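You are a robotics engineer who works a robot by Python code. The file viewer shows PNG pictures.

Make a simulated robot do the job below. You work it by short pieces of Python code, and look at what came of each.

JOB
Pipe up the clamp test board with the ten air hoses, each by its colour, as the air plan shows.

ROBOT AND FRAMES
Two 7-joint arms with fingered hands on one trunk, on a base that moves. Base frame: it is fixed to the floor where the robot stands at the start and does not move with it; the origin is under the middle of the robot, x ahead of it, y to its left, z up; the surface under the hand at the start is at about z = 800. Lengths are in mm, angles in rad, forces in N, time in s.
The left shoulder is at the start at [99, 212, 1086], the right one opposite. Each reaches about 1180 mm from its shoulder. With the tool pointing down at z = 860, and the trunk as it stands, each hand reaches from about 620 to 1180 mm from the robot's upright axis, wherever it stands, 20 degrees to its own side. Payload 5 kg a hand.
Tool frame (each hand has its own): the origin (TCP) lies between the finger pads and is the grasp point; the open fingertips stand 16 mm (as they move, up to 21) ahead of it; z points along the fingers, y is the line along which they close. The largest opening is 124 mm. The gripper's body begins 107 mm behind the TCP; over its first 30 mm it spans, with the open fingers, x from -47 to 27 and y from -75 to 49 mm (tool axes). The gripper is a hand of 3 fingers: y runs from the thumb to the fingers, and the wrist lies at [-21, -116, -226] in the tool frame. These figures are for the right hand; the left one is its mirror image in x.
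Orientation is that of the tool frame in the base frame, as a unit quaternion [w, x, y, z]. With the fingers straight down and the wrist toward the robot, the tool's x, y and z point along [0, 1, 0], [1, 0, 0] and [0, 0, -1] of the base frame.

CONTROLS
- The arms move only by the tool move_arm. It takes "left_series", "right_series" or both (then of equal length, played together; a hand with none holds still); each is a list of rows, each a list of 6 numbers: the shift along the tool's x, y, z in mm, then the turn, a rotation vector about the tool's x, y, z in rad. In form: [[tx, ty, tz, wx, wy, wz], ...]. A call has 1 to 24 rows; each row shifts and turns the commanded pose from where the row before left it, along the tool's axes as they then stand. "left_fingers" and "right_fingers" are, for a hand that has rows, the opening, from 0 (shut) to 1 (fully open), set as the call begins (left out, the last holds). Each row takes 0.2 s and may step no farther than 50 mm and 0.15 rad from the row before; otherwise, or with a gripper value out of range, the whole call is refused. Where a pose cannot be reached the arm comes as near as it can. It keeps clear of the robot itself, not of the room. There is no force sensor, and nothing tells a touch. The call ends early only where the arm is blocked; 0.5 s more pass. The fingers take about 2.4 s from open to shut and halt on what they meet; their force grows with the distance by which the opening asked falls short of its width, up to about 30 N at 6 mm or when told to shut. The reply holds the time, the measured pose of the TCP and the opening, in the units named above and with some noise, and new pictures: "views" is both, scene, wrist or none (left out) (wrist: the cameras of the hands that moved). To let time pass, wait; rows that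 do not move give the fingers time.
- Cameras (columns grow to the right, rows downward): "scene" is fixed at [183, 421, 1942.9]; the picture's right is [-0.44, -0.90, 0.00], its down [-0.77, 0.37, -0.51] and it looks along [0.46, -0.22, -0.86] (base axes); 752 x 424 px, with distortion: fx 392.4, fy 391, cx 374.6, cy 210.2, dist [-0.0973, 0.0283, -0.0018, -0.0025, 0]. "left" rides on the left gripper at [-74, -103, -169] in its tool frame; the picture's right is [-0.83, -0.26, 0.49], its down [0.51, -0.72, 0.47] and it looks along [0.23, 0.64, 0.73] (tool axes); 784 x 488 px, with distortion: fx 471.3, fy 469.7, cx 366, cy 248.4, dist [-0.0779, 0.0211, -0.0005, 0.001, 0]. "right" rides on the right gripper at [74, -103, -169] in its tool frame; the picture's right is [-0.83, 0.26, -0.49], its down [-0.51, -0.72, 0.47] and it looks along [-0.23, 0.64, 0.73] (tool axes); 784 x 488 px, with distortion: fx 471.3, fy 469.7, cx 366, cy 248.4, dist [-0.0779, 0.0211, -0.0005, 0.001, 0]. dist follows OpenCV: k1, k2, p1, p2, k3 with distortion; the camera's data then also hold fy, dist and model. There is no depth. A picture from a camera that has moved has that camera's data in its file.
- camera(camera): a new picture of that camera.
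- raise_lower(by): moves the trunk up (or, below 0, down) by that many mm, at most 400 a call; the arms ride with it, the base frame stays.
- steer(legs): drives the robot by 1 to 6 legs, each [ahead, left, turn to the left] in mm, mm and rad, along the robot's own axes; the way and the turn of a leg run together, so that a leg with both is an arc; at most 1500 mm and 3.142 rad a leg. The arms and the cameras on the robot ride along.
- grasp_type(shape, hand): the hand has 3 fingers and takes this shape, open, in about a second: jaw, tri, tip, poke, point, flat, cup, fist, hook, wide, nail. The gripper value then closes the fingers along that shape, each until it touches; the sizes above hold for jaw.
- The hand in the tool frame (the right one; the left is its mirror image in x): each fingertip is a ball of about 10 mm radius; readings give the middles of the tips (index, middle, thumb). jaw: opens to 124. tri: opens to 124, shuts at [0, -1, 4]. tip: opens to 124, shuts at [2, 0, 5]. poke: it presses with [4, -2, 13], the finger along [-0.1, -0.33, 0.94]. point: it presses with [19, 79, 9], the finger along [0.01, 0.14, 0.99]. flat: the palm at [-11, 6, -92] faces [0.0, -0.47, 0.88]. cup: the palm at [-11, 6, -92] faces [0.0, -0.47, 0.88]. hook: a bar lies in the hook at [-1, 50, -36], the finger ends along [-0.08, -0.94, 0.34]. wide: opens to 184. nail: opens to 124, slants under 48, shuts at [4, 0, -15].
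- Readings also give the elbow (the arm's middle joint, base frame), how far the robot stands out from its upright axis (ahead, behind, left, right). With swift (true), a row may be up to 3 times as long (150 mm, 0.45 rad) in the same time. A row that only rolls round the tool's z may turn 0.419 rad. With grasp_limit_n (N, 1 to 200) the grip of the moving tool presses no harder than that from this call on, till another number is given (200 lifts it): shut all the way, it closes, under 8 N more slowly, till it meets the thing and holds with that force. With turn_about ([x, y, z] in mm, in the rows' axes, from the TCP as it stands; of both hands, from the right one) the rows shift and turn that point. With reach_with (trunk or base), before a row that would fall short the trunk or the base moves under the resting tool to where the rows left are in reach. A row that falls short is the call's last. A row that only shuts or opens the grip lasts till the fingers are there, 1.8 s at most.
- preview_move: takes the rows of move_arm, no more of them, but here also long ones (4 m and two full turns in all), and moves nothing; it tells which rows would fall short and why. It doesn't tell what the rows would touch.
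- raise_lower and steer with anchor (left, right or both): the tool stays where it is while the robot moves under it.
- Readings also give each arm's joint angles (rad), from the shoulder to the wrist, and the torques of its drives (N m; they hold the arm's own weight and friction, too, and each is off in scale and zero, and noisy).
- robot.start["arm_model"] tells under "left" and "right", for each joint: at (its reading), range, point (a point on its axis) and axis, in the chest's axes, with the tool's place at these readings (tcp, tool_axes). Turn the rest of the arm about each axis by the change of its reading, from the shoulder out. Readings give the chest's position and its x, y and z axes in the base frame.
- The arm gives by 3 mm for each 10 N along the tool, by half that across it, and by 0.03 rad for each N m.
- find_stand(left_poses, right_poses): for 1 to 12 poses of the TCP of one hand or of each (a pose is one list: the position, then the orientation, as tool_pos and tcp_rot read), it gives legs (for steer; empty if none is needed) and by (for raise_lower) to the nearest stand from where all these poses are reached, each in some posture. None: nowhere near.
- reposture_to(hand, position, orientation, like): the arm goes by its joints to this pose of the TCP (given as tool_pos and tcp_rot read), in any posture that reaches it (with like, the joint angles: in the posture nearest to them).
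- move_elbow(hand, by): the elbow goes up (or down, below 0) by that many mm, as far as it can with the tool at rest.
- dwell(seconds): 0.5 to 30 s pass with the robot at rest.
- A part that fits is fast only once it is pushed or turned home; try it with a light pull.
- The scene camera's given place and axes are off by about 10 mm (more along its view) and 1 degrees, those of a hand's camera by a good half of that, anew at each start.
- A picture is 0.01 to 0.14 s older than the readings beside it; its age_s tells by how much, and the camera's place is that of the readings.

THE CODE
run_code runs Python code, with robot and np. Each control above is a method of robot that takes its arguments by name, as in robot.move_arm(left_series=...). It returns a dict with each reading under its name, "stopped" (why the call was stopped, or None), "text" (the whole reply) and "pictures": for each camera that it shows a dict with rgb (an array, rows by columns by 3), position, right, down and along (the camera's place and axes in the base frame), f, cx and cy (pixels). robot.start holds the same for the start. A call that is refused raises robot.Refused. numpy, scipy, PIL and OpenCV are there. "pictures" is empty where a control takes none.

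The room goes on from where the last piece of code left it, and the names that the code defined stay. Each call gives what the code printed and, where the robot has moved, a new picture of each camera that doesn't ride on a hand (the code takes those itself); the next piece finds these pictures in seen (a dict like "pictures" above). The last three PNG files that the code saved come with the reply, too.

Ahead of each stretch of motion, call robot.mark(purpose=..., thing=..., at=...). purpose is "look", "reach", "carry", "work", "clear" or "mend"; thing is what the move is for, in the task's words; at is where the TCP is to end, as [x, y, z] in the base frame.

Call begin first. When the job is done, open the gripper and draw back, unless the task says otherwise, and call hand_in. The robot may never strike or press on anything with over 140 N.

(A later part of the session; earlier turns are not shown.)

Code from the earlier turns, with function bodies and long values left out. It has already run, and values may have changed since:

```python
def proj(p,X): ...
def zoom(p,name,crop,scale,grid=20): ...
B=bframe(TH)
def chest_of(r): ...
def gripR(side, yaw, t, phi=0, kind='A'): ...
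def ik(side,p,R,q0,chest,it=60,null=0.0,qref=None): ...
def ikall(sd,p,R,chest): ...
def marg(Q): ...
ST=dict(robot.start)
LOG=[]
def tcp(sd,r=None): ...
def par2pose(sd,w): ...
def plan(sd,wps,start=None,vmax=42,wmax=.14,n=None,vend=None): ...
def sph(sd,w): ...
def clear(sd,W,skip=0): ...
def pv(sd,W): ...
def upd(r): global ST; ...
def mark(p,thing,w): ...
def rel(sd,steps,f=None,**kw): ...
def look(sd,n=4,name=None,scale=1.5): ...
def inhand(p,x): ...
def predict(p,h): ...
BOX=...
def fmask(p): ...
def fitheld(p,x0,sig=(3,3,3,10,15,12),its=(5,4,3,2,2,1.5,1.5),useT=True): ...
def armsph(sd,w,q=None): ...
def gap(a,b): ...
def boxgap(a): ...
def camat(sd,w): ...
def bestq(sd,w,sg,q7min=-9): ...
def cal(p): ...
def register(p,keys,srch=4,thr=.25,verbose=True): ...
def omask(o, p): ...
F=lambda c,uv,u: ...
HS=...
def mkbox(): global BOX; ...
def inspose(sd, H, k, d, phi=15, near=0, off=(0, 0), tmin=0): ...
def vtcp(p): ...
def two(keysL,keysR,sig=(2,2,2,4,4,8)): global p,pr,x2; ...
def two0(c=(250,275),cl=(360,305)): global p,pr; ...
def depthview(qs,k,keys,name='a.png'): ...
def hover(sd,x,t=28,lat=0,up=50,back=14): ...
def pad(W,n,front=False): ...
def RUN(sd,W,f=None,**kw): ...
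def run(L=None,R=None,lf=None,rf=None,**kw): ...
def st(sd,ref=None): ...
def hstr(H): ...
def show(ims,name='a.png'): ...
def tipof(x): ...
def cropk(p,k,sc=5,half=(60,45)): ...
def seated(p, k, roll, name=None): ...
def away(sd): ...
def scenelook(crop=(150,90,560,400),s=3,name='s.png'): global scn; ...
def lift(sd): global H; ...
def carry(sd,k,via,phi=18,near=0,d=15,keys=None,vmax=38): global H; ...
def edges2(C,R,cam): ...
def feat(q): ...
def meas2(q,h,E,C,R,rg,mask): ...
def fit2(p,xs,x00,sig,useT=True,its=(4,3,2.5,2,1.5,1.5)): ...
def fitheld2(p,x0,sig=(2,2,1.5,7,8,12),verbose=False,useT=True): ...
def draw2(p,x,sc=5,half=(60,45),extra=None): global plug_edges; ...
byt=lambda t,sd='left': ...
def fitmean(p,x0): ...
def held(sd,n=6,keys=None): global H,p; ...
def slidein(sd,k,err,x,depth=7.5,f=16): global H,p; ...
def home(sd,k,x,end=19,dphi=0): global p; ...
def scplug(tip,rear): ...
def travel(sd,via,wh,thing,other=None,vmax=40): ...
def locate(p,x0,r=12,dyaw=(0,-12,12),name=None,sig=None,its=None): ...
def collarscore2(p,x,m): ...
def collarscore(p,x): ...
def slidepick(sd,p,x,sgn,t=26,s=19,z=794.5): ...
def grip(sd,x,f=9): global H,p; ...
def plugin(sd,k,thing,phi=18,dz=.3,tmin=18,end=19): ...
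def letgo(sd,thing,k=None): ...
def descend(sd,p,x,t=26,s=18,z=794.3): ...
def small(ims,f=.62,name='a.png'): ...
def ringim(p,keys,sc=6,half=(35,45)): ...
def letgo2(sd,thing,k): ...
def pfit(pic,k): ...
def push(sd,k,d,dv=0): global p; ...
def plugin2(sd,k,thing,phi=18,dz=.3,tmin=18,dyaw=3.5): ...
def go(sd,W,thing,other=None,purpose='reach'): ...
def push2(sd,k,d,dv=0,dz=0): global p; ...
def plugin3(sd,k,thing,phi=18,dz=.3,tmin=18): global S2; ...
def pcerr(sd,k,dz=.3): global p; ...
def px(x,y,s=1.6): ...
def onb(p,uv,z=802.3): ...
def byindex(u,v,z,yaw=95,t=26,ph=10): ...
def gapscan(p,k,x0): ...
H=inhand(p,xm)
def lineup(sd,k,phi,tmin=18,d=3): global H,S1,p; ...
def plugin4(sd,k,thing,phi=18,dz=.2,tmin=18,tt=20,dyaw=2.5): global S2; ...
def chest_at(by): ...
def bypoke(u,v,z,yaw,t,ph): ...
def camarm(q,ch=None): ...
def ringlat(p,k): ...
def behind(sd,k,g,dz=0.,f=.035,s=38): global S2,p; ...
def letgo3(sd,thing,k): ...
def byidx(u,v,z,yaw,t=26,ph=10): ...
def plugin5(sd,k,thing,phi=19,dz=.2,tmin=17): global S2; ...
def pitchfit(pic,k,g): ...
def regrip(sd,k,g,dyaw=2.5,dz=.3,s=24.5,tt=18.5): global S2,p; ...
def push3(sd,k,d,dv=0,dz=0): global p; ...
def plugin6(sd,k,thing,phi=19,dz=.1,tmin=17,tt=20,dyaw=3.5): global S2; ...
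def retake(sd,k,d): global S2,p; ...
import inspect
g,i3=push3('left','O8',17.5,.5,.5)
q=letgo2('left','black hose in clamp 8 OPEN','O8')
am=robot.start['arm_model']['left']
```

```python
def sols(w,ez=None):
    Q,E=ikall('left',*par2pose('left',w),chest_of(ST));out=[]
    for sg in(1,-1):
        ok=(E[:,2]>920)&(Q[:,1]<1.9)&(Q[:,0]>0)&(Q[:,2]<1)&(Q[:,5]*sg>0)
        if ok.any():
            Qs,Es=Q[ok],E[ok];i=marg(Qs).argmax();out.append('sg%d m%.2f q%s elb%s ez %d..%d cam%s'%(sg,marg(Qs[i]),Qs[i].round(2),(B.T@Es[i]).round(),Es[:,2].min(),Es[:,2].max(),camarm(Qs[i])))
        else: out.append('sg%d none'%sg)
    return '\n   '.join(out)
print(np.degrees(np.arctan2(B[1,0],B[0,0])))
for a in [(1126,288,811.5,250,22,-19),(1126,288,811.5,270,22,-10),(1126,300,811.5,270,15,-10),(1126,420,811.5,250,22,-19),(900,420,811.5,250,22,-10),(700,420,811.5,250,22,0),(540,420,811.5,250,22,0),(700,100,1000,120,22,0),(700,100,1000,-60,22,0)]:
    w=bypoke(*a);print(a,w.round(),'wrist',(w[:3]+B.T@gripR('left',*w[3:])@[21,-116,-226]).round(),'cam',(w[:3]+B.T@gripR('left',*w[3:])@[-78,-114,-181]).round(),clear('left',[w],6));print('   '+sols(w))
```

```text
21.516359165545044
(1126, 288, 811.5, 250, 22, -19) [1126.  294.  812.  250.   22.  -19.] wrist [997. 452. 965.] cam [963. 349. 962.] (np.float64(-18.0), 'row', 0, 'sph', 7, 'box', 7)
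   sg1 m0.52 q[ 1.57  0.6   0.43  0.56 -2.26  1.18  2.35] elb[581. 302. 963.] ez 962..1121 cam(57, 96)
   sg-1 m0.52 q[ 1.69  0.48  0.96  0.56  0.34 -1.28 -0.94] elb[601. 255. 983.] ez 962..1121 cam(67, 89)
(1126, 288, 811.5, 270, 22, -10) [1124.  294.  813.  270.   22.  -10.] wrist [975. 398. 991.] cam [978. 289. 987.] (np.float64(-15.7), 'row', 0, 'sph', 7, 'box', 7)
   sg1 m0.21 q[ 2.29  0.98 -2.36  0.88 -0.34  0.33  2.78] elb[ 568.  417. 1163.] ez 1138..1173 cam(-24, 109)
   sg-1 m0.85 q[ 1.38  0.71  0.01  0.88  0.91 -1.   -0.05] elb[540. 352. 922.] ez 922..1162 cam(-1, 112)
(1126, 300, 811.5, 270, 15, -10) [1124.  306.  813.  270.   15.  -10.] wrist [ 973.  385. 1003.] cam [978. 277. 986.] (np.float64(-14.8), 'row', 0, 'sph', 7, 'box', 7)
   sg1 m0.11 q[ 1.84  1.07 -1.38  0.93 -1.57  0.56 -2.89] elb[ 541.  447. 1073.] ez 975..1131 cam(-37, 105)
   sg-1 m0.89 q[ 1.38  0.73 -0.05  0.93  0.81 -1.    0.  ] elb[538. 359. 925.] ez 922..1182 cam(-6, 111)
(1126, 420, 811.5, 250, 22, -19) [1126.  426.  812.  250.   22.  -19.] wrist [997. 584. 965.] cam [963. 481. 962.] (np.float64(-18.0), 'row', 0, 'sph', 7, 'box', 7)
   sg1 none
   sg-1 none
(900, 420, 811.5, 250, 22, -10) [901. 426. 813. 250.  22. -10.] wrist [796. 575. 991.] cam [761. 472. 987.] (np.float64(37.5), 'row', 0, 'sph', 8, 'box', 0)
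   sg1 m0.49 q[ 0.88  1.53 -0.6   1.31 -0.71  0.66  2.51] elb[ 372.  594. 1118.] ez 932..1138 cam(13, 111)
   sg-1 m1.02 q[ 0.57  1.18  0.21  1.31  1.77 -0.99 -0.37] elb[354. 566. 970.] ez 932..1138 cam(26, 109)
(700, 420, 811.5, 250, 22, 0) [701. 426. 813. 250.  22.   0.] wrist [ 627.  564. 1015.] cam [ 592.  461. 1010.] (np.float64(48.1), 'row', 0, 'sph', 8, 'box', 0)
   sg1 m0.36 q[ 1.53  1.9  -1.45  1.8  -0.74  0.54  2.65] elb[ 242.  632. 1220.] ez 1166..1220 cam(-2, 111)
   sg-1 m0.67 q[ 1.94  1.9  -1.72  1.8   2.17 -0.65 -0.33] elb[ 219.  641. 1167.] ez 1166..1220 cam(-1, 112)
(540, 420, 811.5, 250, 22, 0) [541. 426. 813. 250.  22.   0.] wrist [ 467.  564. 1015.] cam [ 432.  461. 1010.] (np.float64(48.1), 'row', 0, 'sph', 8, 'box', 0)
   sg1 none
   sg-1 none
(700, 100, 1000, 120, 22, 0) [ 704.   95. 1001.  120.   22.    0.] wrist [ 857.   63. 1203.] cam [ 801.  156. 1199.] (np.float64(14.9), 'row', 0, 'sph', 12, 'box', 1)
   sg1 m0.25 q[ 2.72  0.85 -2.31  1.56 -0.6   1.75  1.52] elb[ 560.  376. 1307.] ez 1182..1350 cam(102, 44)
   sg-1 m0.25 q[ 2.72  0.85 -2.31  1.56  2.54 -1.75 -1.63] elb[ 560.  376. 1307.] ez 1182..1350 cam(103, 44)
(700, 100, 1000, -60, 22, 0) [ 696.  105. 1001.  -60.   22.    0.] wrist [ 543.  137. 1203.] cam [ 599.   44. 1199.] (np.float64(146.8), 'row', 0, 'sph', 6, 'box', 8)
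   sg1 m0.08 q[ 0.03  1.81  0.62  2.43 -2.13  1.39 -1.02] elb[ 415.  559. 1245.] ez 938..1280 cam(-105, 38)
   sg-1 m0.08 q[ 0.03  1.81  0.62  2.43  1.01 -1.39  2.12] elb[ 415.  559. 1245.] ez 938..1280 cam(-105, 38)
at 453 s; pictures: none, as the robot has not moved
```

```python
prev=None
for r in LOG:
    if 'left_joint angles' in r:
        s=np.sign(r['left_joint angles'][5])
        if s!=prev: print(r['time'],np.round(r['left_joint angles'],2))
        prev=s
for k in('O5','O2','O1','O7'):
    w=inspose('left',H,k,-8,22,tmin=18);w[3]=3.5;print(k,w.round());print('   '+sols(w))
```

```text
0.9 [ 0.87  1.68  0.42  1.9   1.67 -1.55  0.37]
11.1 [ 0.98  1.77 -1.04  2.25  0.91  0.25  0.67]
O5 [863. 125. 924.   4.  17.  22.]
   sg1 m0.43 q[ 2.5   1.09 -1.99  1.82 -1.78  1.58 -0.27] elb[ 533.  457. 1220.] ez 931..1330 cam(-56, 97)
   sg-1 m0.19 q[ 2.06  1.12 -1.43  1.82  1.21 -1.78  2.81] elb[ 536.  462. 1131.] ez 931..1330 cam(-49, 100)
O2 [ 863. -140.  924.    4.   17.   22.]
   sg1 m0.47 q[ 2.5   0.55 -2.06  1.56 -1.56  1.5  -0.04] elb[ 618.  224. 1276.] ez 1072..1379 cam(-38, 105)
   sg-1 m0.01 q[ 1.94  0.59 -1.23  1.56  1.07 -1.99  2.98] elb[ 629.  234. 1073.] ez 1072..1072 cam(-22, 109)
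O1 [ 863. -100.  924.    4.   17.   22.]
   sg1 m0.48 q[ 2.49  0.64 -2.04  1.62 -1.6   1.52 -0.05] elb[ 613.  264. 1268.] ez 1083..1378 cam(-39, 105)
   sg-1 m0.02 q[ 1.96  0.67 -1.27  1.62  1.11 -1.96  2.98] elb[ 622.  274. 1083.] ez 1083..1083 cam(-24, 109)
O7 [ 863. -359.  924.    4.   17.   22.]
   sg1 m0.47 q[ 2.43  0.07 -2.1   1.05 -1.37  1.5  -0.1 ] elb[ 594.   -2. 1263.] ez 1079..1331 cam(-43, 103)
   sg-1 m0.05 q[ 2.59 -0.06 -2.48  1.05  2.16 -1.29  2.95] elb[ 553.  -47. 1323.] ez 1079..1331 cam(-58, 95)
at 453 s; pictures: none, as the robot has not moved
```

```python
T=np.array(ST['left_fingertips']);print(T)
def idxsph(w):
    c,r=sph('left',w);p_,R_=par2pose('left',w);c=c.copy();c[0]=(p_+R_@T[0])@B;c[1]=(p_+R_@T[2])@B;return c,r
def dbox(c,r,j):
    lo,hi=BOX[j];return np.linalg.norm(np.maximum(np.maximum(np.array(lo)-c,c-np.array(hi)),0),axis=1)-r
res_=[]
for yaw in range(-90,-19,10):
  for t in range(15,56,5):
    for ph in range(-5,31,5):
        w=byidx(1124,300,810.5,yaw,t,ph);c,r=idxsph(w)
        wall=dbox(c,r,7)[1:].min();brd=dbox(c,r,1).min();ben=dbox(c,r,0);th=ben[1];oth=ben[2:].min()
        if wall<6 or brd<12 or th<4 or oth<4: continue
        Q,E=ikall('left',*par2pose('left',w),chest_of(ST));ok=(E[:,2]>960)&(Q[:,1]<1.9)&(Q[:,0]>0)&(Q[:,2]<1)&(Q[:,5]>0)&(Q[:,6]<0)
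        if not ok.any(): continue
        Q,E=Q[ok],E[ok];i=marg(Q).argmax();ca,ra=armsph('left',w,Q[i]);arm=min(dbox(ca,ra,1)[15:].min(),dbox(ca,ra,5)[15:].min())
        d=B.T@gripR('left',yaw,t,ph)@np.array([0,-33,36.]);sl=np.degrees(np.arcsin(-d[2]/np.linalg.norm(d)))
        res_.append((min(wall,brd-8,arm-5,20),yaw,t,ph,wall,brd,th,oth,arm,sl,marg(Q[i]),camarm(Q[i]),Q[i].round(1),E[i,2]))
res_.sort(key=lambda o:-o[0])
for o in res_[:25]: print(o[1:4],np.round(o[4:11],1),o[11],o[12],round(o[13]))
```

```text
[[ -4.9  22.1 -14.2]
 [ 12.2  -3.9 -58. ]
 [ -2.8 -22.8 -17.2]]
at 453 s; pictures: none, as the robot has not moved
```

```python
for a in [(-45,45,12),(-45,40,12),(-50,40,5),(-60,35,0),(-60,40,5),(-40,50,15),(-30,50,20),(-70,35,-5),(-60,45,10)]:
    w=byidx(1124,300,810.5,*a);c,r=idxsph(w)
    wall=dbox(c,r,7);brd=dbox(c,r,1);ben=dbox(c,r,0)
    print(a,'wall',wall[1:].min().round(),wall[1:].argmin()+1,'board',brd.min().round(),brd.argmin(),'thumb',ben[1].round(),'oth',ben[2:].min().round(),'wrist',c[12].round());print('   '+sols(w))
```

```text
(-45, 45, 12) wall 14.0 4 board -1.0 12 thumb 9.0 oth -5.0 wrist [929. 343. 968.]
   sg1 m0.86 q[ 1.91  1.14 -1.62  1.16 -2.01  0.53 -1.31] elb[ 524.  472. 1091.] ez 929..1191 cam(-93, 62)
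   sg-1 m1.12 q[ 1.28  0.95 -0.47  1.16  0.82 -0.86  1.49] elb[497. 440. 945.] ez 929..1191 cam(-101, 46)
(-45, 40, 12) wall 12.0 4 board -8.0 12 thumb 10.0 oth -3.0 wrist [940. 336. 982.]
   sg1 m0.91 q[ 1.94  1.12 -1.64  1.13 -1.95  0.61 -1.41] elb[ 531.  464. 1096.] ez 923..1195 cam(-97, 55)
   sg-1 m1.10 q[ 1.38  0.98 -0.61  1.13  0.87 -0.9   1.48] elb[509. 442. 970.] ez 923..1195 cam(-102, 45)
(-50, 40, 5) wall 11.0 4 board -5.0 12 thumb 4.0 oth -1.0 wrist [928. 339. 968.]
   sg1 m0.78 q[ 2.01  1.13 -1.78  1.16 -2.06  0.49 -1.37] elb[ 529.  469. 1108.] ez 927..1191 cam(-90, 66)
   sg-1 m1.13 q[ 1.28  0.95 -0.46  1.16  0.77 -0.85  1.34] elb[497. 439. 944.] ez 927..1191 cam(-97, 56)
(-60, 35, 0) wall 5.0 4 board 11.0 12 thumb 1.0 oth 3.0 wrist [933. 355. 969.]
   sg1 m0.91 q[ 1.93  1.14 -1.66  1.13 -1.94  0.47 -1.76] elb[ 525.  472. 1095.] ez 922..1191 cam(-82, 75)
   sg-1 m1.09 q[ 1.24  0.88 -0.3   1.13  0.8  -0.87  0.97] elb[498. 421. 922.] ez 922..1191 cam(-79, 78)
(-60, 40, 5) wall 4.0 4 board 18.0 13 thumb 4.0 oth -1.0 wrist [938. 373. 968.]
   sg1 m1.05 q[ 1.75  1.13 -1.37  1.08 -1.78  0.51 -1.94] elb[ 517.  473. 1064.] ez 931..1190 cam(-80, 78)
   sg-1 m1.05 q[ 1.26  0.9  -0.33  1.08  0.95 -0.85  0.96] elb[500. 426. 932.] ez 931..1190 cam(-78, 79)
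(-40, 50, 15) wall 20.0 4 board -7.0 12 thumb 11.0 oth -8.0 wrist [921. 336. 959.]
   sg1 m0.75 q[ 1.98  1.14 -1.76  1.19 -2.11  0.48 -1.  ] elb[ 525.  473. 1103.] ez 935..1187 cam(-89, 67)
   sg-1 m1.15 q[ 1.24  0.94 -0.44  1.19  0.75 -0.84  1.67] elb[491. 440. 935.] ez 935..1187 cam(-105, 38)
(-30, 50, 20) wall 24.0 2 board -31.0 12 thumb 15.0 oth -9.0 wrist [924. 312. 967.]
   sg1 m0.68 q[ 2.08  1.11 -1.88  1.2  -2.15  0.57 -0.73] elb[ 536.  461. 1119.] ez 931..1188 cam(-90, 66)
   sg-1 m1.06 q[ 1.26  0.91 -0.43  1.2   0.64 -0.95  1.91] elb[498. 427. 931.] ez 931..1188 cam(-109, 22)
(-70, 35, -5) wall 2.0 4 board -6.0 13 thumb -3.0 oth 3.0 wrist [933. 382. 957.]
   sg1 m0.79 q[ 1.94  1.15 -1.7   1.08 -1.61  0.32 -2.21] elb[ 523.  474. 1095.] ez 928..1172 cam(-63, 92)
   sg-1 m1.05 q[ 1.24  0.91 -0.32  1.08  1.01 -0.76  0.67] elb[494. 431. 929.] ez 928..1172 cam(-60, 94)
(-60, 45, 10) wall 4.0 4 board 30.0 13 thumb 8.0 oth -5.0 wrist [942. 389. 964.]
   sg1 m0.94 q[ 1.78  1.13 -1.41  1.04 -1.54  0.49 -2.06] elb[ 519.  472. 1067.] ez 926..1173 cam(-76, 82)
   sg-1 m1.00 q[ 1.26  0.88 -0.27  1.04  1.04 -0.88  0.93] elb[502. 419. 927.] ez 926..1173 cam(-76, 82)
at 453 s; pictures: none, as the robot has not moved
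```

```python
HS_nail=HS.copy()
HS_poke=np.array([[5,1.3,3.6,10],[8,14,-30,11],[12,40,-73,14],[-20,40,-73,14],[-16,18,-33,13],[-16,-10,-50,13],[10,30,-85,20],[-16,30,-85,20],[3,-52,-60,18],[4,-50,-85,26],[-8,0,-115,38],[-10,-50,-150,42],[-21,-116,-226,62],[78,-114,-181,19],[45,-104,-178,8]],float)
HS=HS_poke
res_=[]
for yaw in range(-90,-39,5):
  for t in range(25,56,5):
    for ph in range(-25,11,5):
        w=bypoke(1124,300,811,yaw,t,ph);c,r=sph('left',w)
        wall=dbox(c,r,7)[1:].min();brd=dbox(c,r,1).min();oth=dbox(c,r,0)[1:].min()
        if wall<6 or brd<12 or oth<6: continue
        Q,E=ikall('left',*par2pose('left',w),chest_of(ST));ok=(E[:,2]>960)&(Q[:,1]<1.9)&(Q[:,0]>0)&(Q[:,2]<1)&(Q[:,5]>0)&(Q[:,6]<0)
        if not ok.any(): continue
        Q,E=Q[ok],E[ok];i=marg(Q).argmax();ca,ra=armsph('left',w,Q[i]);arm=min(dbox(ca,ra,1)[15:].min(),dbox(ca,ra,5)[15:].min())
        d=B.T@gripR('left',yaw,t,ph)@np.array([.1,-.33,.94]);sl=np.degrees(np.arcsin(-d[2]/np.linalg.norm(d)))
        res_.append((min(wall,brd-10,arm-5,20),yaw,t,ph,wall,brd,oth,arm,sl,marg(Q[i]),camarm(Q[i]),Q[i].round(1),E[i,2],Q[:,5].min()))
HS=HS_nail
res_.sort(key=lambda o:-o[0])
for o in res_[:25]: print(o[1:4],np.round(o[4:10],1),o[10],o[11],round(o[12]),round(o[13],2))
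```

```text
(-70, 50, -15) [ 18.7  34.2   9.5 105.3  47.9   0.1] (-41, 104) [ 1.3  1.  -0.7  1.  -1.3  0.3 -3. ] 969 0.3
(-55, 45, 5) [14.4 29.2  7.5 66.8 44.7  1. ] (-80, 77) [ 1.8  1.1 -1.4  1.1 -1.8  0.4 -1.8] 1066 0.12
(-65, 50, -5) [14.3 30.5  6.9 95.2 44.9  0.6] (-57, 96) [ 1.4  1.1 -0.8  1.  -1.6  0.4 -2.4] 992 0.13
(-50, 45, 5) [20.2 24.1  7.5 56.9 44.7  0.9] (-84, 73) [ 1.9  1.2 -1.7  1.1 -2.   0.4 -1.4] 1097 0.19
(-65, 50, -10) [18.9 23.8  8.2 96.8 46.6  0.6] (-55, 97) [ 1.4  1.1 -0.9  1.1 -1.6  0.3 -2.4] 999 0.08
(-70, 50, -10) [ 13.6  38.6   8.2 103.   46.6   0.2] (-43, 103) [ 1.3  1.  -0.6  1.  -1.4  0.4 -2.8] 963 0.29
(-70, 45, -10) [12.7 23.7 11.8 93.9 51.3  0.4] (-51, 99) [ 1.3  1.  -0.7  1.  -1.6  0.4 -2.6] 980 0.17
(-50, 40, 10) [12.6 27.8  9.4 46.7 45.6  1. ] (-92, 64) [ 1.8  1.1 -1.4  1.1 -1.9  0.6 -1.7] 1075 0.3
(-55, 40, 5) [11.1 33.  11.  54.5 48.7  1. ] (-85, 73) [ 1.8  1.1 -1.4  1.1 -1.9  0.5 -1.8] 1072 0.22
(-60, 45, 0) [13.1 20.9  9.  75.6 47.3  1. ] (-71, 86) [ 1.7  1.2 -1.4  1.1 -1.7  0.4 -2. ] 1064 0.05
(-60, 40, 0) [10.4 19.7 12.5 63.4 51.6  1. ] (-76, 81) [ 1.8  1.1 -1.4  1.1 -1.8  0.4 -1.9] 1069 0.13
(-70, 45, -15) [18.1 18.9 13.  96.5 52.6  0.3] (-49, 100) [ 1.3  1.1 -0.8  1.  -1.6  0.3 -2.7] 986 0.12
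(-70, 50, -5) [  8.8  44.5   6.9 101.7  44.9   0.2] (-45, 102) [ 1.3  1.  -0.6  0.9 -1.4  0.5 -2.8] 973 0.31
(-60, 45, 5) [ 8.8 36.7  7.5 75.4 44.7  0.9] (-72, 85) [ 1.7  1.1 -1.3  1.  -1.6  0.5 -2.1] 1055 0.16
(-65, 45, -5) [12.5 18.5 10.4 85.3 49.5  0.7] (-61, 93) [ 1.6  1.1 -1.2  1.  -1.6  0.3 -2.3] 1045 0.1
(-65, 50, -15) [23.8 18.5  9.5 97.9 47.9  0.7] (-48, 101) [ 1.6  1.2 -1.3  1.1 -1.6  0.  -2.3] 1041 0.03
(-50, 35, 10) [ 8.5 18.3 12.8 33.6 49.2  1. ] (-94, 61) [ 1.9  1.1 -1.4  1.  -1.9  0.7 -1.8] 1080 0.35
(-75, 40, -15) [13.  18.2 16.4 93.4 57.4  0.2] (-44, 103) [ 1.3  1.  -0.7  1.  -1.6  0.4 -2.8] 981 0.24
(-50, 40, 5) [16.5 18.1 11.  44.5 48.7  0.9] (-89, 67) [ 2.   1.1 -1.7  1.1 -2.   0.5 -1.5] 1102 0.23
(-75, 45, -10) [  7.8  38.   11.8 100.1  51.3   0.1] (-36, 106) [ 1.3  1.  -0.5  0.9 -1.5  0.5 -2.9] 964 0.42
(-65, 45, 0) [ 7.7 31.1  9.  83.9 47.3  0.7] (-63, 92) [ 1.5  1.1 -1.   1.  -1.6  0.5 -2.3] 1021 0.17
(-55, 40, 0) [15.5 17.7 12.5 53.6 51.6  0.9] (-82, 76) [ 2.   1.2 -1.7  1.1 -2.   0.4 -1.6] 1099 0.19
(-60, 35, 0) [ 7.6 25.1 15.9 49.5 55.7  1. ] (-80, 78) [ 1.9  1.1 -1.6  1.1 -1.8  0.5 -1.9] 1090 0.22
(-55, 35, 5) [ 7.6 23.  14.4 40.6 52.6  1. ] (-87, 70) [ 1.9  1.1 -1.6  1.  -1.8  0.6 -1.8] 1094 0.27
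(-70, 45, -5) [ 7.4 31.4 10.4 92.2 49.5  0.4] (-51, 99) [ 1.4  1.  -0.7  1.  -1.6  0.5 -2.6] 990 0.23
at 453 s; pictures: none, as the robot has not moved
```

```python
w,wa=away('left')
W=plan('left',[wa,[745,-400,1020,0,24,16],[745,100,1020,-10,28,8],[790,380,960,-40,38,4],[880,420,920,-50,41,3]],start=w,vmax=44,wmax=.148)
print(len(W),clear('left',W[3:],0),pv('left',W))
q=np.array(ST['left_joint angles'])
for w_ in W[::3]:
    q,e,pts=ik('left',*par2pose('left',w_),q,chest_of(ST),null=.3);print(w_.round(),q.round(2),round(e,3),camarm(q))
```

```text
27 (np.float64(70.2), 'row', 0, 'sph', 1, 'box', 17) every row is in reach
left fingertips at the last pose, as now bent (base frame): [[673.0, 737.0, 930.0], [626.0, 735.0, 952.0], [649.0, 699.0, 933.0]]
[ 863. -448.  918.    3.   21.   22.] [ 2.23 -0.11 -1.78  0.71 -1.72  1.67 -0.14] 0.0 (-40, 104)
[ 805. -420.  983.    2.   22.   20.] [ 2.4  -0.01 -1.88  1.05 -1.56  1.71  0.02] 0.0 (-22, 109)
[ 754. -318. 1015.   -1.   24.   15.] [ 2.59  0.18 -2.    1.48 -1.46  1.69  0.15] 0.0 (-10, 111)
[ 745. -191. 1020.   -4.   26.   13.] [ 2.67  0.41 -2.05  1.8  -1.53  1.69  0.16] 0.0 (-10, 111)
[ 746.  -64. 1019.   -7.   27.   11.] [ 2.71  0.69 -2.07  2.03 -1.67  1.74  0.09] 0.0 (-14, 111)
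[ 750.   63. 1013.  -12.   29.    9.] [ 2.69  1.02 -2.04  2.2  -1.89  1.8  -0.12] 0.0 (-31, 107)
[760. 189. 999. -20.  31.   7.] [ 2.59  1.4  -1.93  2.3  -2.18  1.73 -0.51] 0.0 (-65, 91)
[785. 310. 973. -33.  36.   5.] [ 2.5   1.74 -1.87  2.24 -2.33  1.34 -0.96] 0.0 (-105, 38)
[850. 402. 934. -46.  40.   3.] [ 2.45  1.82 -1.91  1.95 -2.21  0.85 -1.38] 0.0 (-107, 33)
at 453 s; pictures: scene
```

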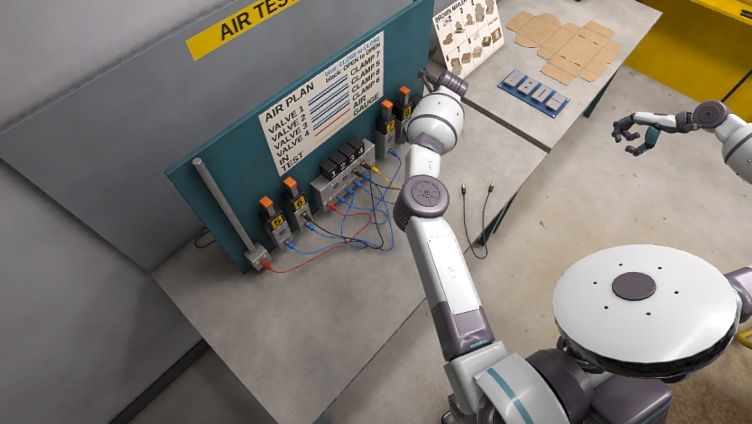

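```python
go('left',W,'black hose behind the board')
r=upd(robot.grasp_type(shape='poke',hand='left'));st('left');print(ST['left_fingertips'])
p=look('left',6,'w.png',1.6);scenelook((60,150,420,424),3,'s.png')
```

```text
27 (np.float64(22.5), 'row', 0, 'sph', 3, 'box', 17) 464 every row is in reach
left [884.1 419.5 915.9 -50.1  41.2   3.3] open 24.4 tips [[-4.9, 22.1, -14.2], [-2.8, -22.8, -17.2]] q [ 2.51  1.78 -2.    1.81 -2.1   0.72 -1.53] elb [ 281.  627. 1110.] t 460.4
left [884.2 419.  917.  -50.   41.3   3.3] open 0.1 tips [[-4.2, 6.3, 5.3], [-15.5, -0.4, -45.8]] q [ 2.51  1.78 -2.    1.81 -2.11  0.72 -1.53] elb [ 281.  627. 1110.] t 462.0
[[-4.2, 6.3, 5.3], [12.6, -4.0, -54.1], [-15.5, -0.4, -45.8]]
at 462 s; pictures: scene, w.png, s.png
```

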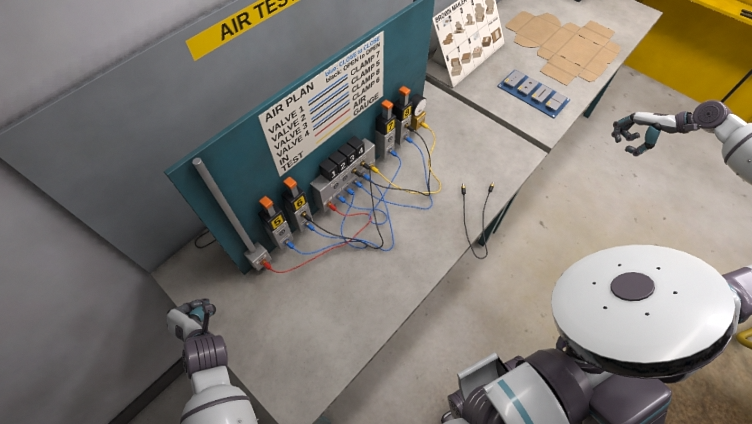

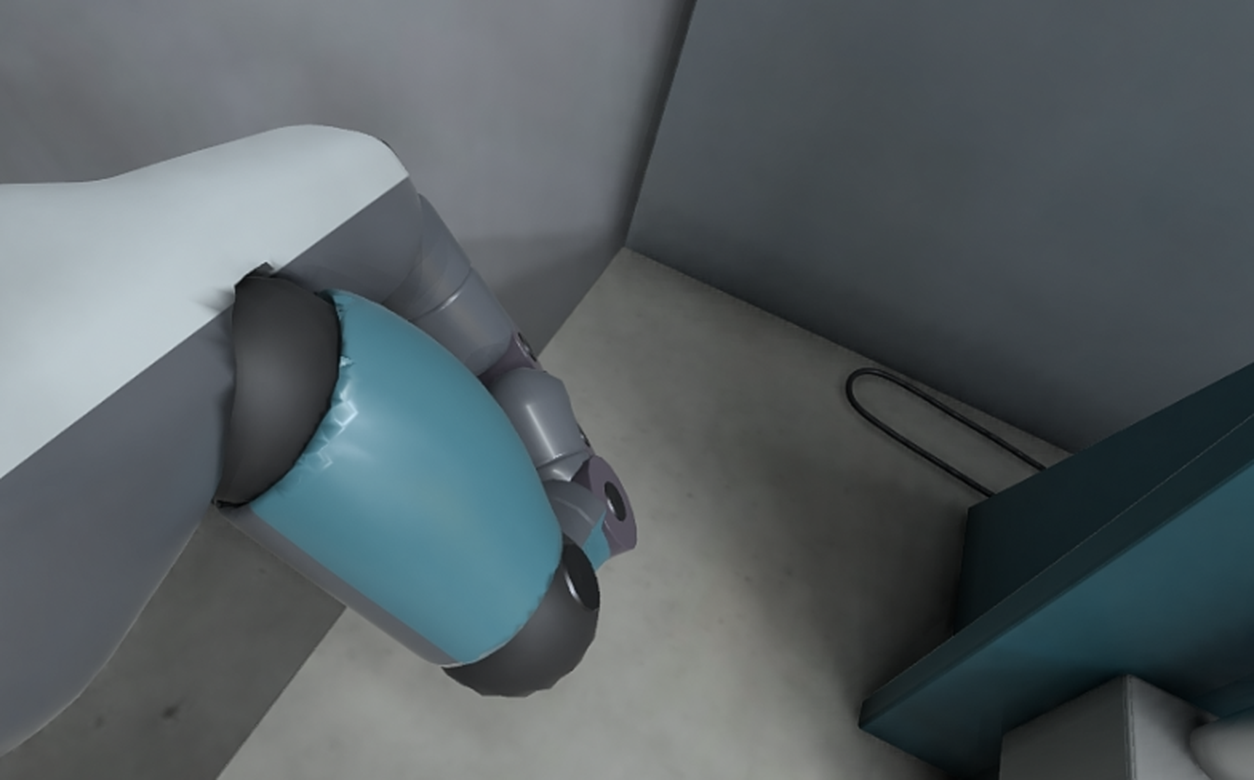

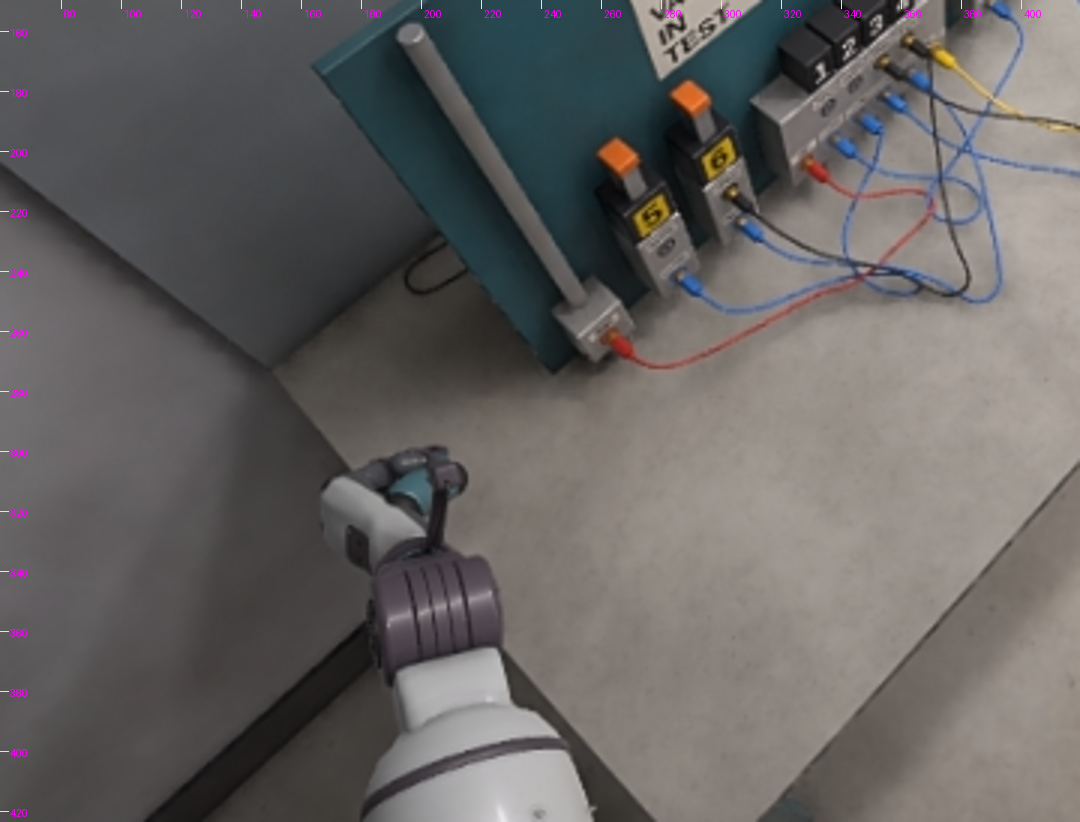

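```python
for n,xy,z in [('apex',(851,381),802.3),('a2',(868,371),802.3),('far1',(890,377),802.3),('far2',(960,415),802.3),('far3',(1040,467),802.3),('near0',(850,396),802.3),('near1',(870,418),802.3),('near2',(930,458),802.3),('near3',(990,494),802.3),
  ('corner',(626,247),800),('wall1',(800,325),800),('wall2',(1070,450),800),('leftedge',(345,606),800),('brace0',(955,635),800),('brace1',(968,508),800),('bd_back',(860,726),800),('bd_front',(900,748),800)]:
    print(n,onb(p,px(*xy),z))
zoom(p,'a.png',(500,200,784,488),4,20)
```

```text
apex [1132.2  328.5  802.3]
a2 [1147.8  320.4  802.3]
far1 [1151.6  306.6  802.3]
far2 [1147.3  260.4  802.3]
far3 [1135.4  208.6  802.3]
near0 [1119.4  326.6  802.3]
near1 [1109.4  312.1  802.3]
near2 [1100.7  274.   802.3]
near3 [1095.4  237.3  802.3]
corner [1161.8  490.3  800. ]
wall1 [1163.8  368.5  800. ]
wall2 [1165.5  187.9  800. ]
leftedge [871.7 492.4 800. ]
brace0 [998.4 246.1 800. ]
brace1 [1080.1  247.6  800. ]
bd_back [932.6 281.5 800. ]
bd_front [931.9 263.1 800. ]
at 462 s; pictures: a.png
```

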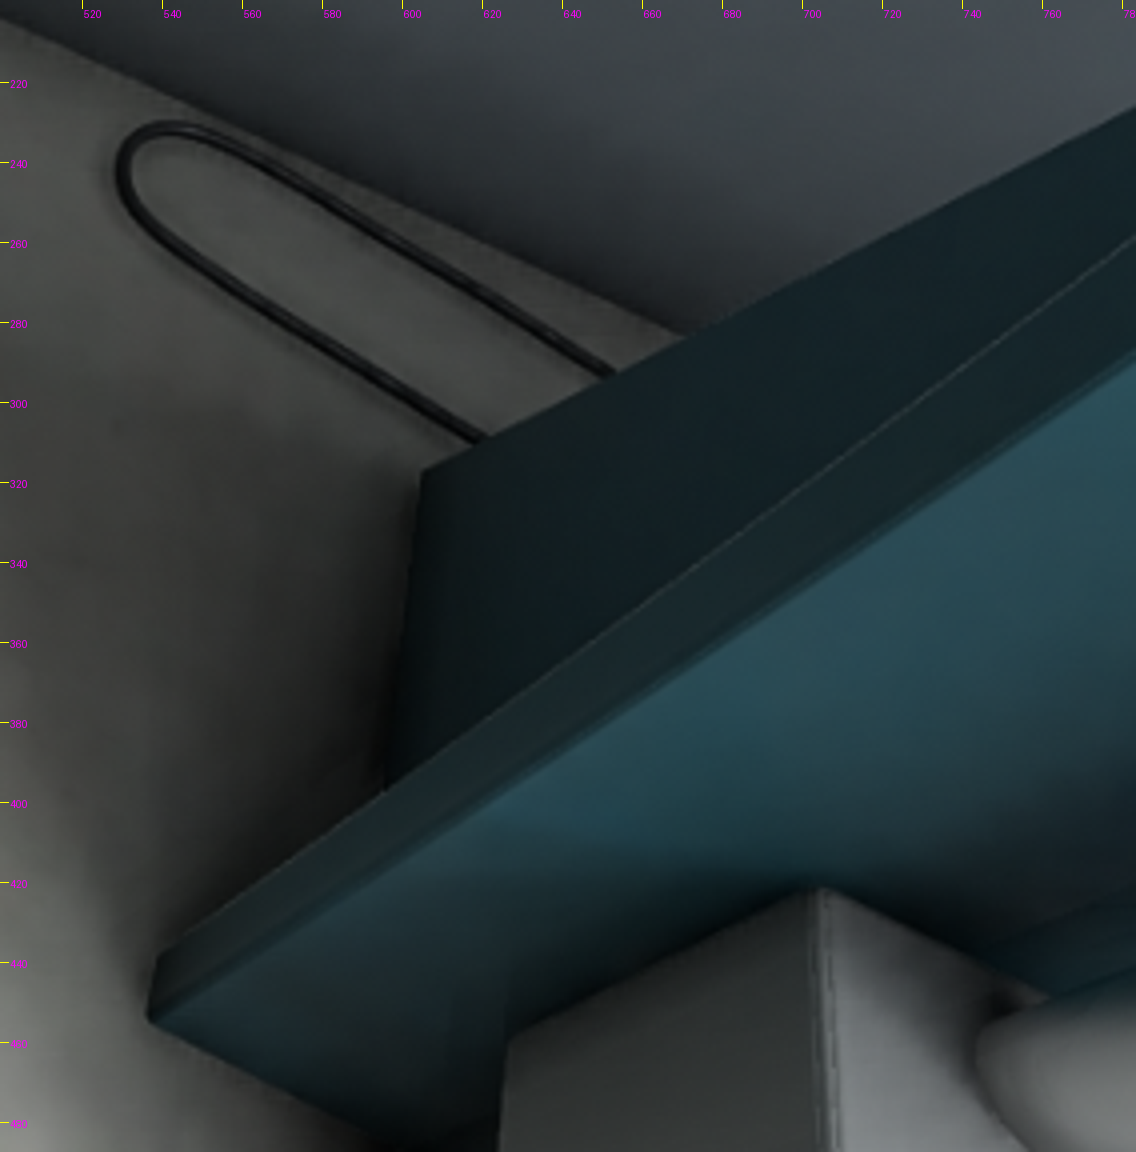

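```python
BOX.append(([955,222,800],[1082,249,1335]));BOX[7]=([1163,-2200,0],[1400,900,2000]);jb=len(BOX)-1
T=np.array(ST['left_fingertips']);HS_poke[0]=[4.2,6.3,5.3,10];HS_poke[1]=[6,24,-30,11];HS_poke[8]=[15,-30,-55,20]
HS=HS_poke;res_=[]
for yaw in range(-80,-39,5):
  for t in range(25,51,5):
    for ph in range(-10,21,5):
        w=byidx(1109,290,810.5,yaw,t,ph);c,r=sph('left',w)
        wall=dbox(c,r,7)[1:].min();brd=min(dbox(c,r,1).min(),dbox(c,r,jb).min());oth=dbox(c,r,0)[1:].min()
        if wall<6 or brd<12 or oth<6: continue
        Q,E=ikall('left',*par2pose('left',w),chest_of(ST));ok=(E[:,2]>1050)&(Q[:,1]<1.9)&(Q[:,0]>0)&(Q[:,2]<1)&(Q[:,5]>0)&(Q[:,6]<0)
        if not ok.any(): continue
        Q,E=Q[ok],E[ok];i=marg(Q).argmax();ca,ra=armsph('left',w,Q[i]);arm=min(dbox(ca,ra,1)[15:].min(),dbox(ca,ra,5)[15:].min())
        d=B.T@gripR('left',yaw,t,ph)@np.array([.1,-.33,.94]);sl=np.degrees(np.arcsin(-d[2]/np.linalg.norm(d)))
        res_.append((min(wall,brd-8,arm-5,2*oth,25),yaw,t,ph,wall,brd,oth,arm,sl,marg(Q[i]),camarm(Q[i]),Q[i].round(1),E[i,2],Q[:,5].min()))
res_.sort(key=lambda o:-o[0])
for o in res_[:15]: print(o[1:4],np.round(o[4:10],1),o[10],o[11],round(o[12]),round(o[13],2))
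```

```text
(-60, 40, 10) [23.7 31.5 11.6 63.1 45.6  1. ] (-79, 78) [ 1.8  1.1 -1.5  1.1 -1.6  0.6 -2. ] 1079 0.28
(-75, 45, -5) [ 25.6  30.7  11.3 101.5  49.5   0.1] (-42, 103) [ 1.7  1.2 -1.3  1.  -1.   0.4 -2.9] 1051 0.34
(-55, 40, 15) [25.  33.7 10.3 56.4 42.2  1. ] (-88, 69) [ 1.8  1.1 -1.3  1.  -1.7  0.7 -1.9] 1065 0.35
(-75, 45, 0) [20.4 36.8 10.3 98.8 47.3  0.2] (-42, 103) [ 1.7  1.1 -1.4  1.  -1.   0.5 -2.8] 1058 0.4
(-80, 40, -5) [20.2 28.  14.8 96.6 54.   0. ] (-35, 106) [ 1.7  1.1 -1.4  1.  -1.   0.5 -3. ] 1060 0.46
(-50, 35, 20) [22.5 27.7 12.1 38.5 41.6  1. ] (-94, 60) [ 1.8  1.1 -1.2  1.  -1.8  0.9 -1.9] 1058 0.51
(-60, 40, 15) [19.4 36.7 10.3 63.4 42.2  0.9] (-79, 79) [ 1.7  1.1 -1.2  1.  -1.6  0.7 -2.1] 1054 0.39
(-70, 45, 5) [20.5 35.5  9.2 90.4 44.7  0.5] (-55, 97) [ 1.7  1.1 -1.3  1.  -1.2  0.5 -2.5] 1060 0.33
(-65, 40, 10) [18.4 37.  11.6 70.2 45.6  0.7] (-71, 86) [ 1.7  1.1 -1.2  1.  -1.6  0.7 -2.3] 1052 0.34
(-70, 40, 5) [18.3 27.3 12.8 78.3 48.7  0.5] (-60, 94) [ 1.8  1.1 -1.3  1.  -1.4  0.6 -2.5] 1065 0.32
(-55, 40, 20) [21.3 36.8  8.9 58.1 38.6  0.9] (-87, 70) [ 1.7  1.1 -1.2  1.  -1.6  0.8 -2. ] 1057 0.45
(-50, 40, 20) [27.2 34.1  8.9 51.  38.6  1. ] (-95, 59) [ 1.7  1.1 -1.2  1.  -1.8  0.8 -1.8] 1051 0.42
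(-50, 40, 15) [30.7 25.5 10.3 48.9 42.2  1.1] (-94, 59) [ 1.8  1.1 -1.4  1.1 -1.8  0.7 -1.7] 1077 0.35
(-55, 35, 20) [16.9 33.4 12.1 45.8 41.6  0.9] (-86, 71) [ 1.8  1.1 -1.3  0.9 -1.6  0.9 -2. ] 1064 0.53
(-55, 40, 10) [29.  24.8 11.6 55.8 45.6  1.1] (-88, 68) [ 1.8  1.2 -1.4  1.1 -1.8  0.6 -1.8] 1074 0.28
at 462 s; pictures: none, as the robot has not moved
```

```python
BI=lambda u,v,z,yaw=-60,t=40,ph=10: byidx(u,v,z,yaw,t,ph)
W=plan('left',[BI(1040,420,885,-56,41,7),BI(1104,340,850),BI(1108,296,832)],vmax=36,vend=6)
for w_ in W:
    c,r=sph('left',w_);print(w_.round(),[round(dbox(c,r,j).min()) for j in(1,jb,7,5,0)])
print(pv('left',W))
```

```text
[884. 419. 917. -50.  41.   3.] [132, 170, 257, 174, 105]
[903. 419. 913. -51.  41.   4.] [128, 164, 236, 171, 101]
[934. 419. 906. -52.  41.   5.] [125, 159, 203, 170, 95]
[969. 416. 899. -54.  41.   6.] [120, 154, 167, 161, 87]
[1002.  411.  890.  -55.   41.    6.] [113, 149, 131, 156, 78]
[1035.  402.  881.  -56.   41.    7.] [101, 137, 96, 151, 69]
[1062.  384.  870.  -58.   41.    8.] [87, 120, 66, 141, 58]
[1081.  357.  859.  -59.   40.    9.] [66, 95, 45, 125, 46]
[1093.  329.  847.  -60.   40.   10.] [49, 69, 31, 109, 34]
[1098.  309.  839.  -60.   40.   10.] [38, 50, 26, 97, 26]
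[1100.  299.  834.  -60.   40.   10.] [33, 40, 25, 91, 22]
every row is in reach
left fingertips at the last pose, as now bent (base frame): [[919.0, 680.0, 831.0], [877.0, 710.0, 867.0], [902.0, 698.0, 877.0]]
at 462 s; pictures: scene
```

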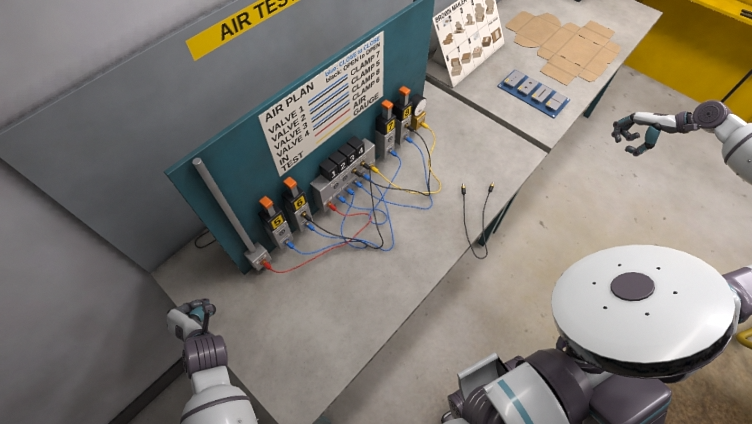

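```python
mark('reach','black hose behind the board',BI(1108,292,810.5));RUN('left',W);st('left')
p=look('left',6,'w.png',1.6);scenelook((130,190,290,330),6,'s.png')
def itip(p=None):
    pp,RR=vtcp(p) if p is not None else tcp('left');return (B.T@(pp+RR@np.array(ST['left_fingertips'][0]))).round(1)
print(itip(p),itip(),proj(cal(p),B@itip(p))*1.6)
```

```text
left [1096.4  298.7  832.1  -60.    39.8   10.1] open 0.1 tips [[-3.7, 1.0, 3.4], [-8.1, -3.1, -50.2]] q [ 2.26  1.13 -2.1   1.08 -1.27  0.44 -2.09] elb [ 529.  469. 1154.] t 464.5
[1099.8  294.8  832.4] [1099.7  294.8  831.7] [[584.562 513.837]]
at 465 s; pictures: scene, w.png, s.png
```

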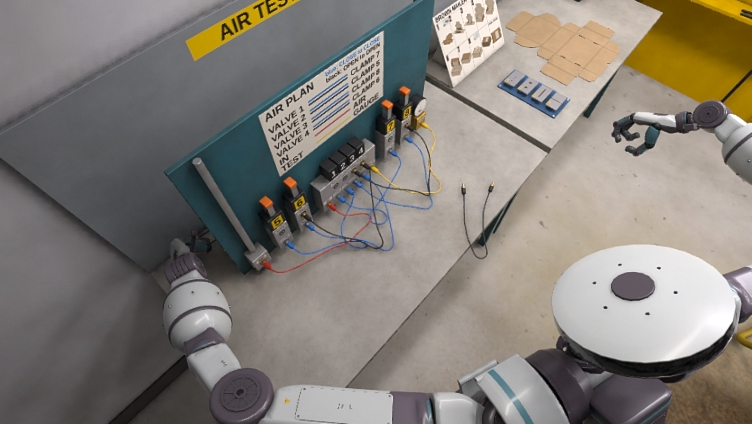

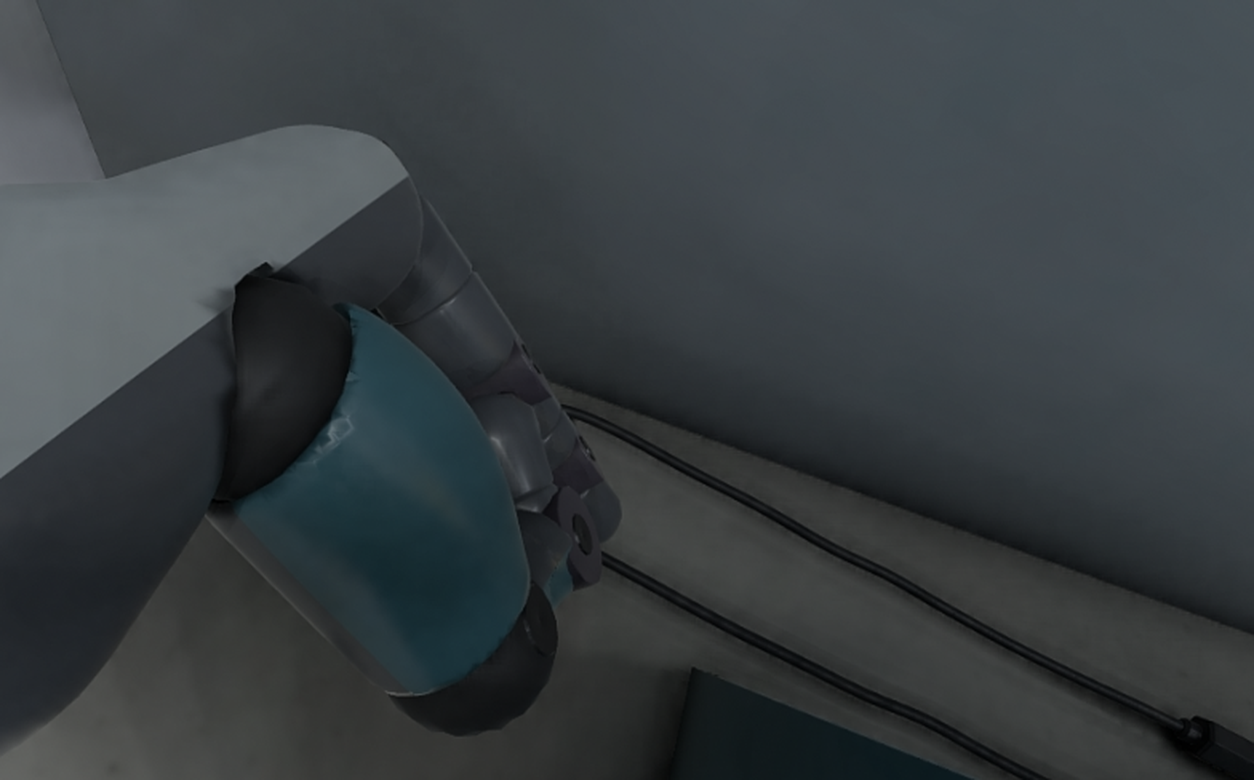

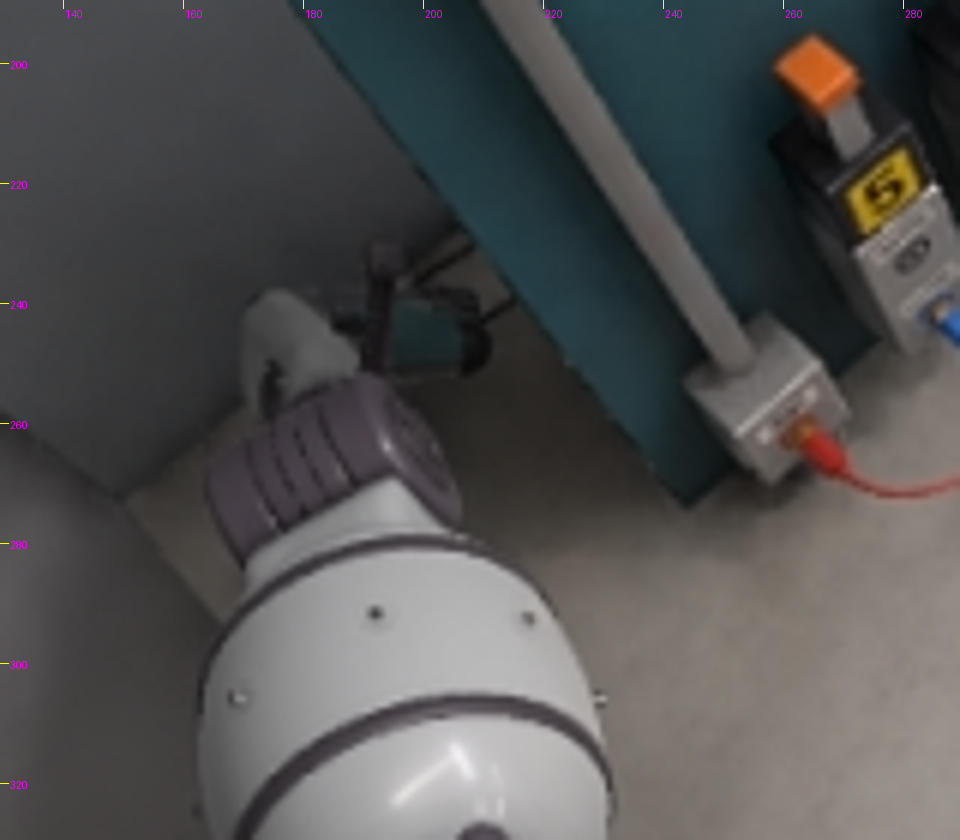

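```python
T=np.array(ST['left_fingertips']);HS_poke[0]=[3.7,1,3.4,10]
for n,xy,z in [('far0',(567,410),802.3),('far1',(700,474),802.3),('far2',(880,571),802.3),('far3',(1040,658),802.3),('far_tail',(1180,725),805),('near0',(605,558),802.3),('near1',(700,610),802.3),('near2',(820,671),802.3),('near3',(920,716),802.3),('near4',(1030,777),802.3),('brace',(692,668),800),('wall',(800,471),800),('wall',(1200,615),800)]:
    print(n,onb(p,px(*xy),z))
print(ST['left_fingertips'])
```

```text
far0 [1151.3  310.5  802.3]
far1 [1145.   259.   802.3]
far2 [1132.5  189.8  802.3]
far3 [1121.1  128.8  802.3]
far_tail [1113.1   77.8  805. ]
near0 [1102.8  282.5  802.3]
near1 [1097.   249.   802.3]
near2 [1090.9  207.5  802.3]
near3 [1087.6  172.9  802.3]
near4 [1080.1  134.5  802.3]
brace [1079.1  247.1  800. ]
wall [1162.5  222.5  800. ]
wall [1162.9   55.1  800. ]
[[-3.7, 1.0, 3.4], [12.5, -4.3, -56.0], [-8.1, -3.1, -50.2]]
at 465 s; pictures: none, as the robot has not moved
```

```python
S0=dict(ST)
W=plan('left',[BI(1109.5,291,826),BI(1109.5,291,816)],vend=5);W=np.vstack([W,BI(1109.5,291,812.5),BI(1109.5,291,810.5)])
RUN('left',W);st('left',S0);print(itip());p=look('left',6,'w.png',1.2);print(itip(p))
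```

```text
left [1106.4  295.3  812.5  -60.    39.8   10.1] open 0.1 tips [[-5.3, 1.0, 4.3], [-8.1, -3.1, -50.2]] q [ 2.19  1.1  -2.06  1.01 -1.22  0.42 -2.15] elb [ 542.  457. 1140.] t 465.6 F [ 0.8 -0.8  0.5]
[1110.7  289.9  812.4]
[1110.6  290.7  812.3]
at 466 s; pictures: scene, w.png
```

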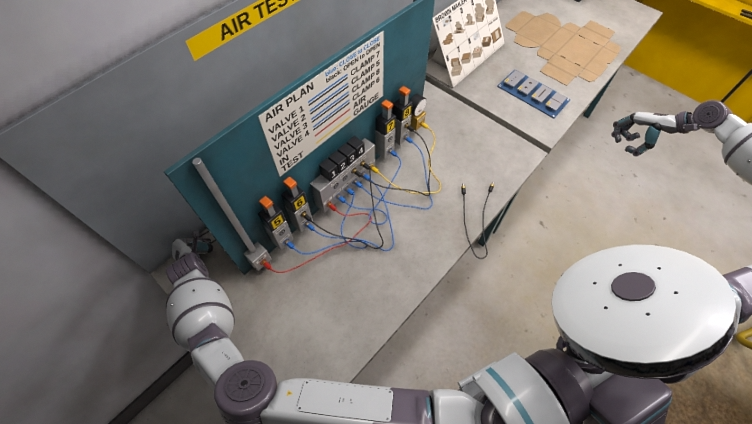

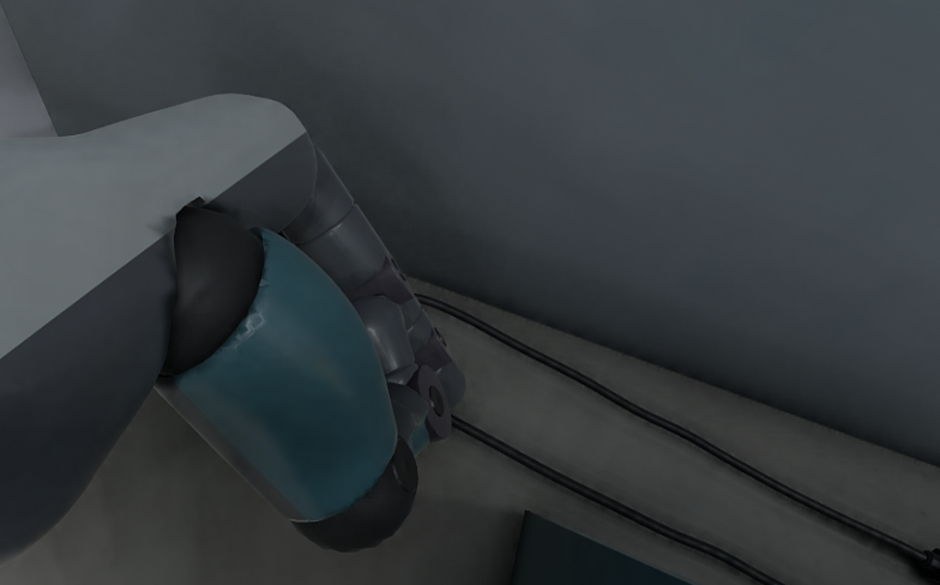

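```python
mark('carry','black hose out from behind the board',BI(1130,468,810.5))
rel('left',[[0,5,-.6],[0,10,0],[0,14,0],[1,15,0],[1,11,0]]);st('left',S0);p=look('left',6,'w.png',1.2);print(itip(p));scenelook((130,190,290,330),6,'s.png')
```

```text
left [1109.5  350.7  812.   -60.2   39.7   10.1] open 0.1 tips [[-5.3, 1.0, 4.3], [-7.5, -5.2, -49.5]] q [ 2.1   1.12 -1.93  0.91 -1.08  0.48 -2.38] elb [ 533.  465. 1122.] t 467.0 F [ 2.1 -2.9  1. ]
[1113.6  345.8  812.1]
at 467 s; pictures: scene, w.png, s.png
```

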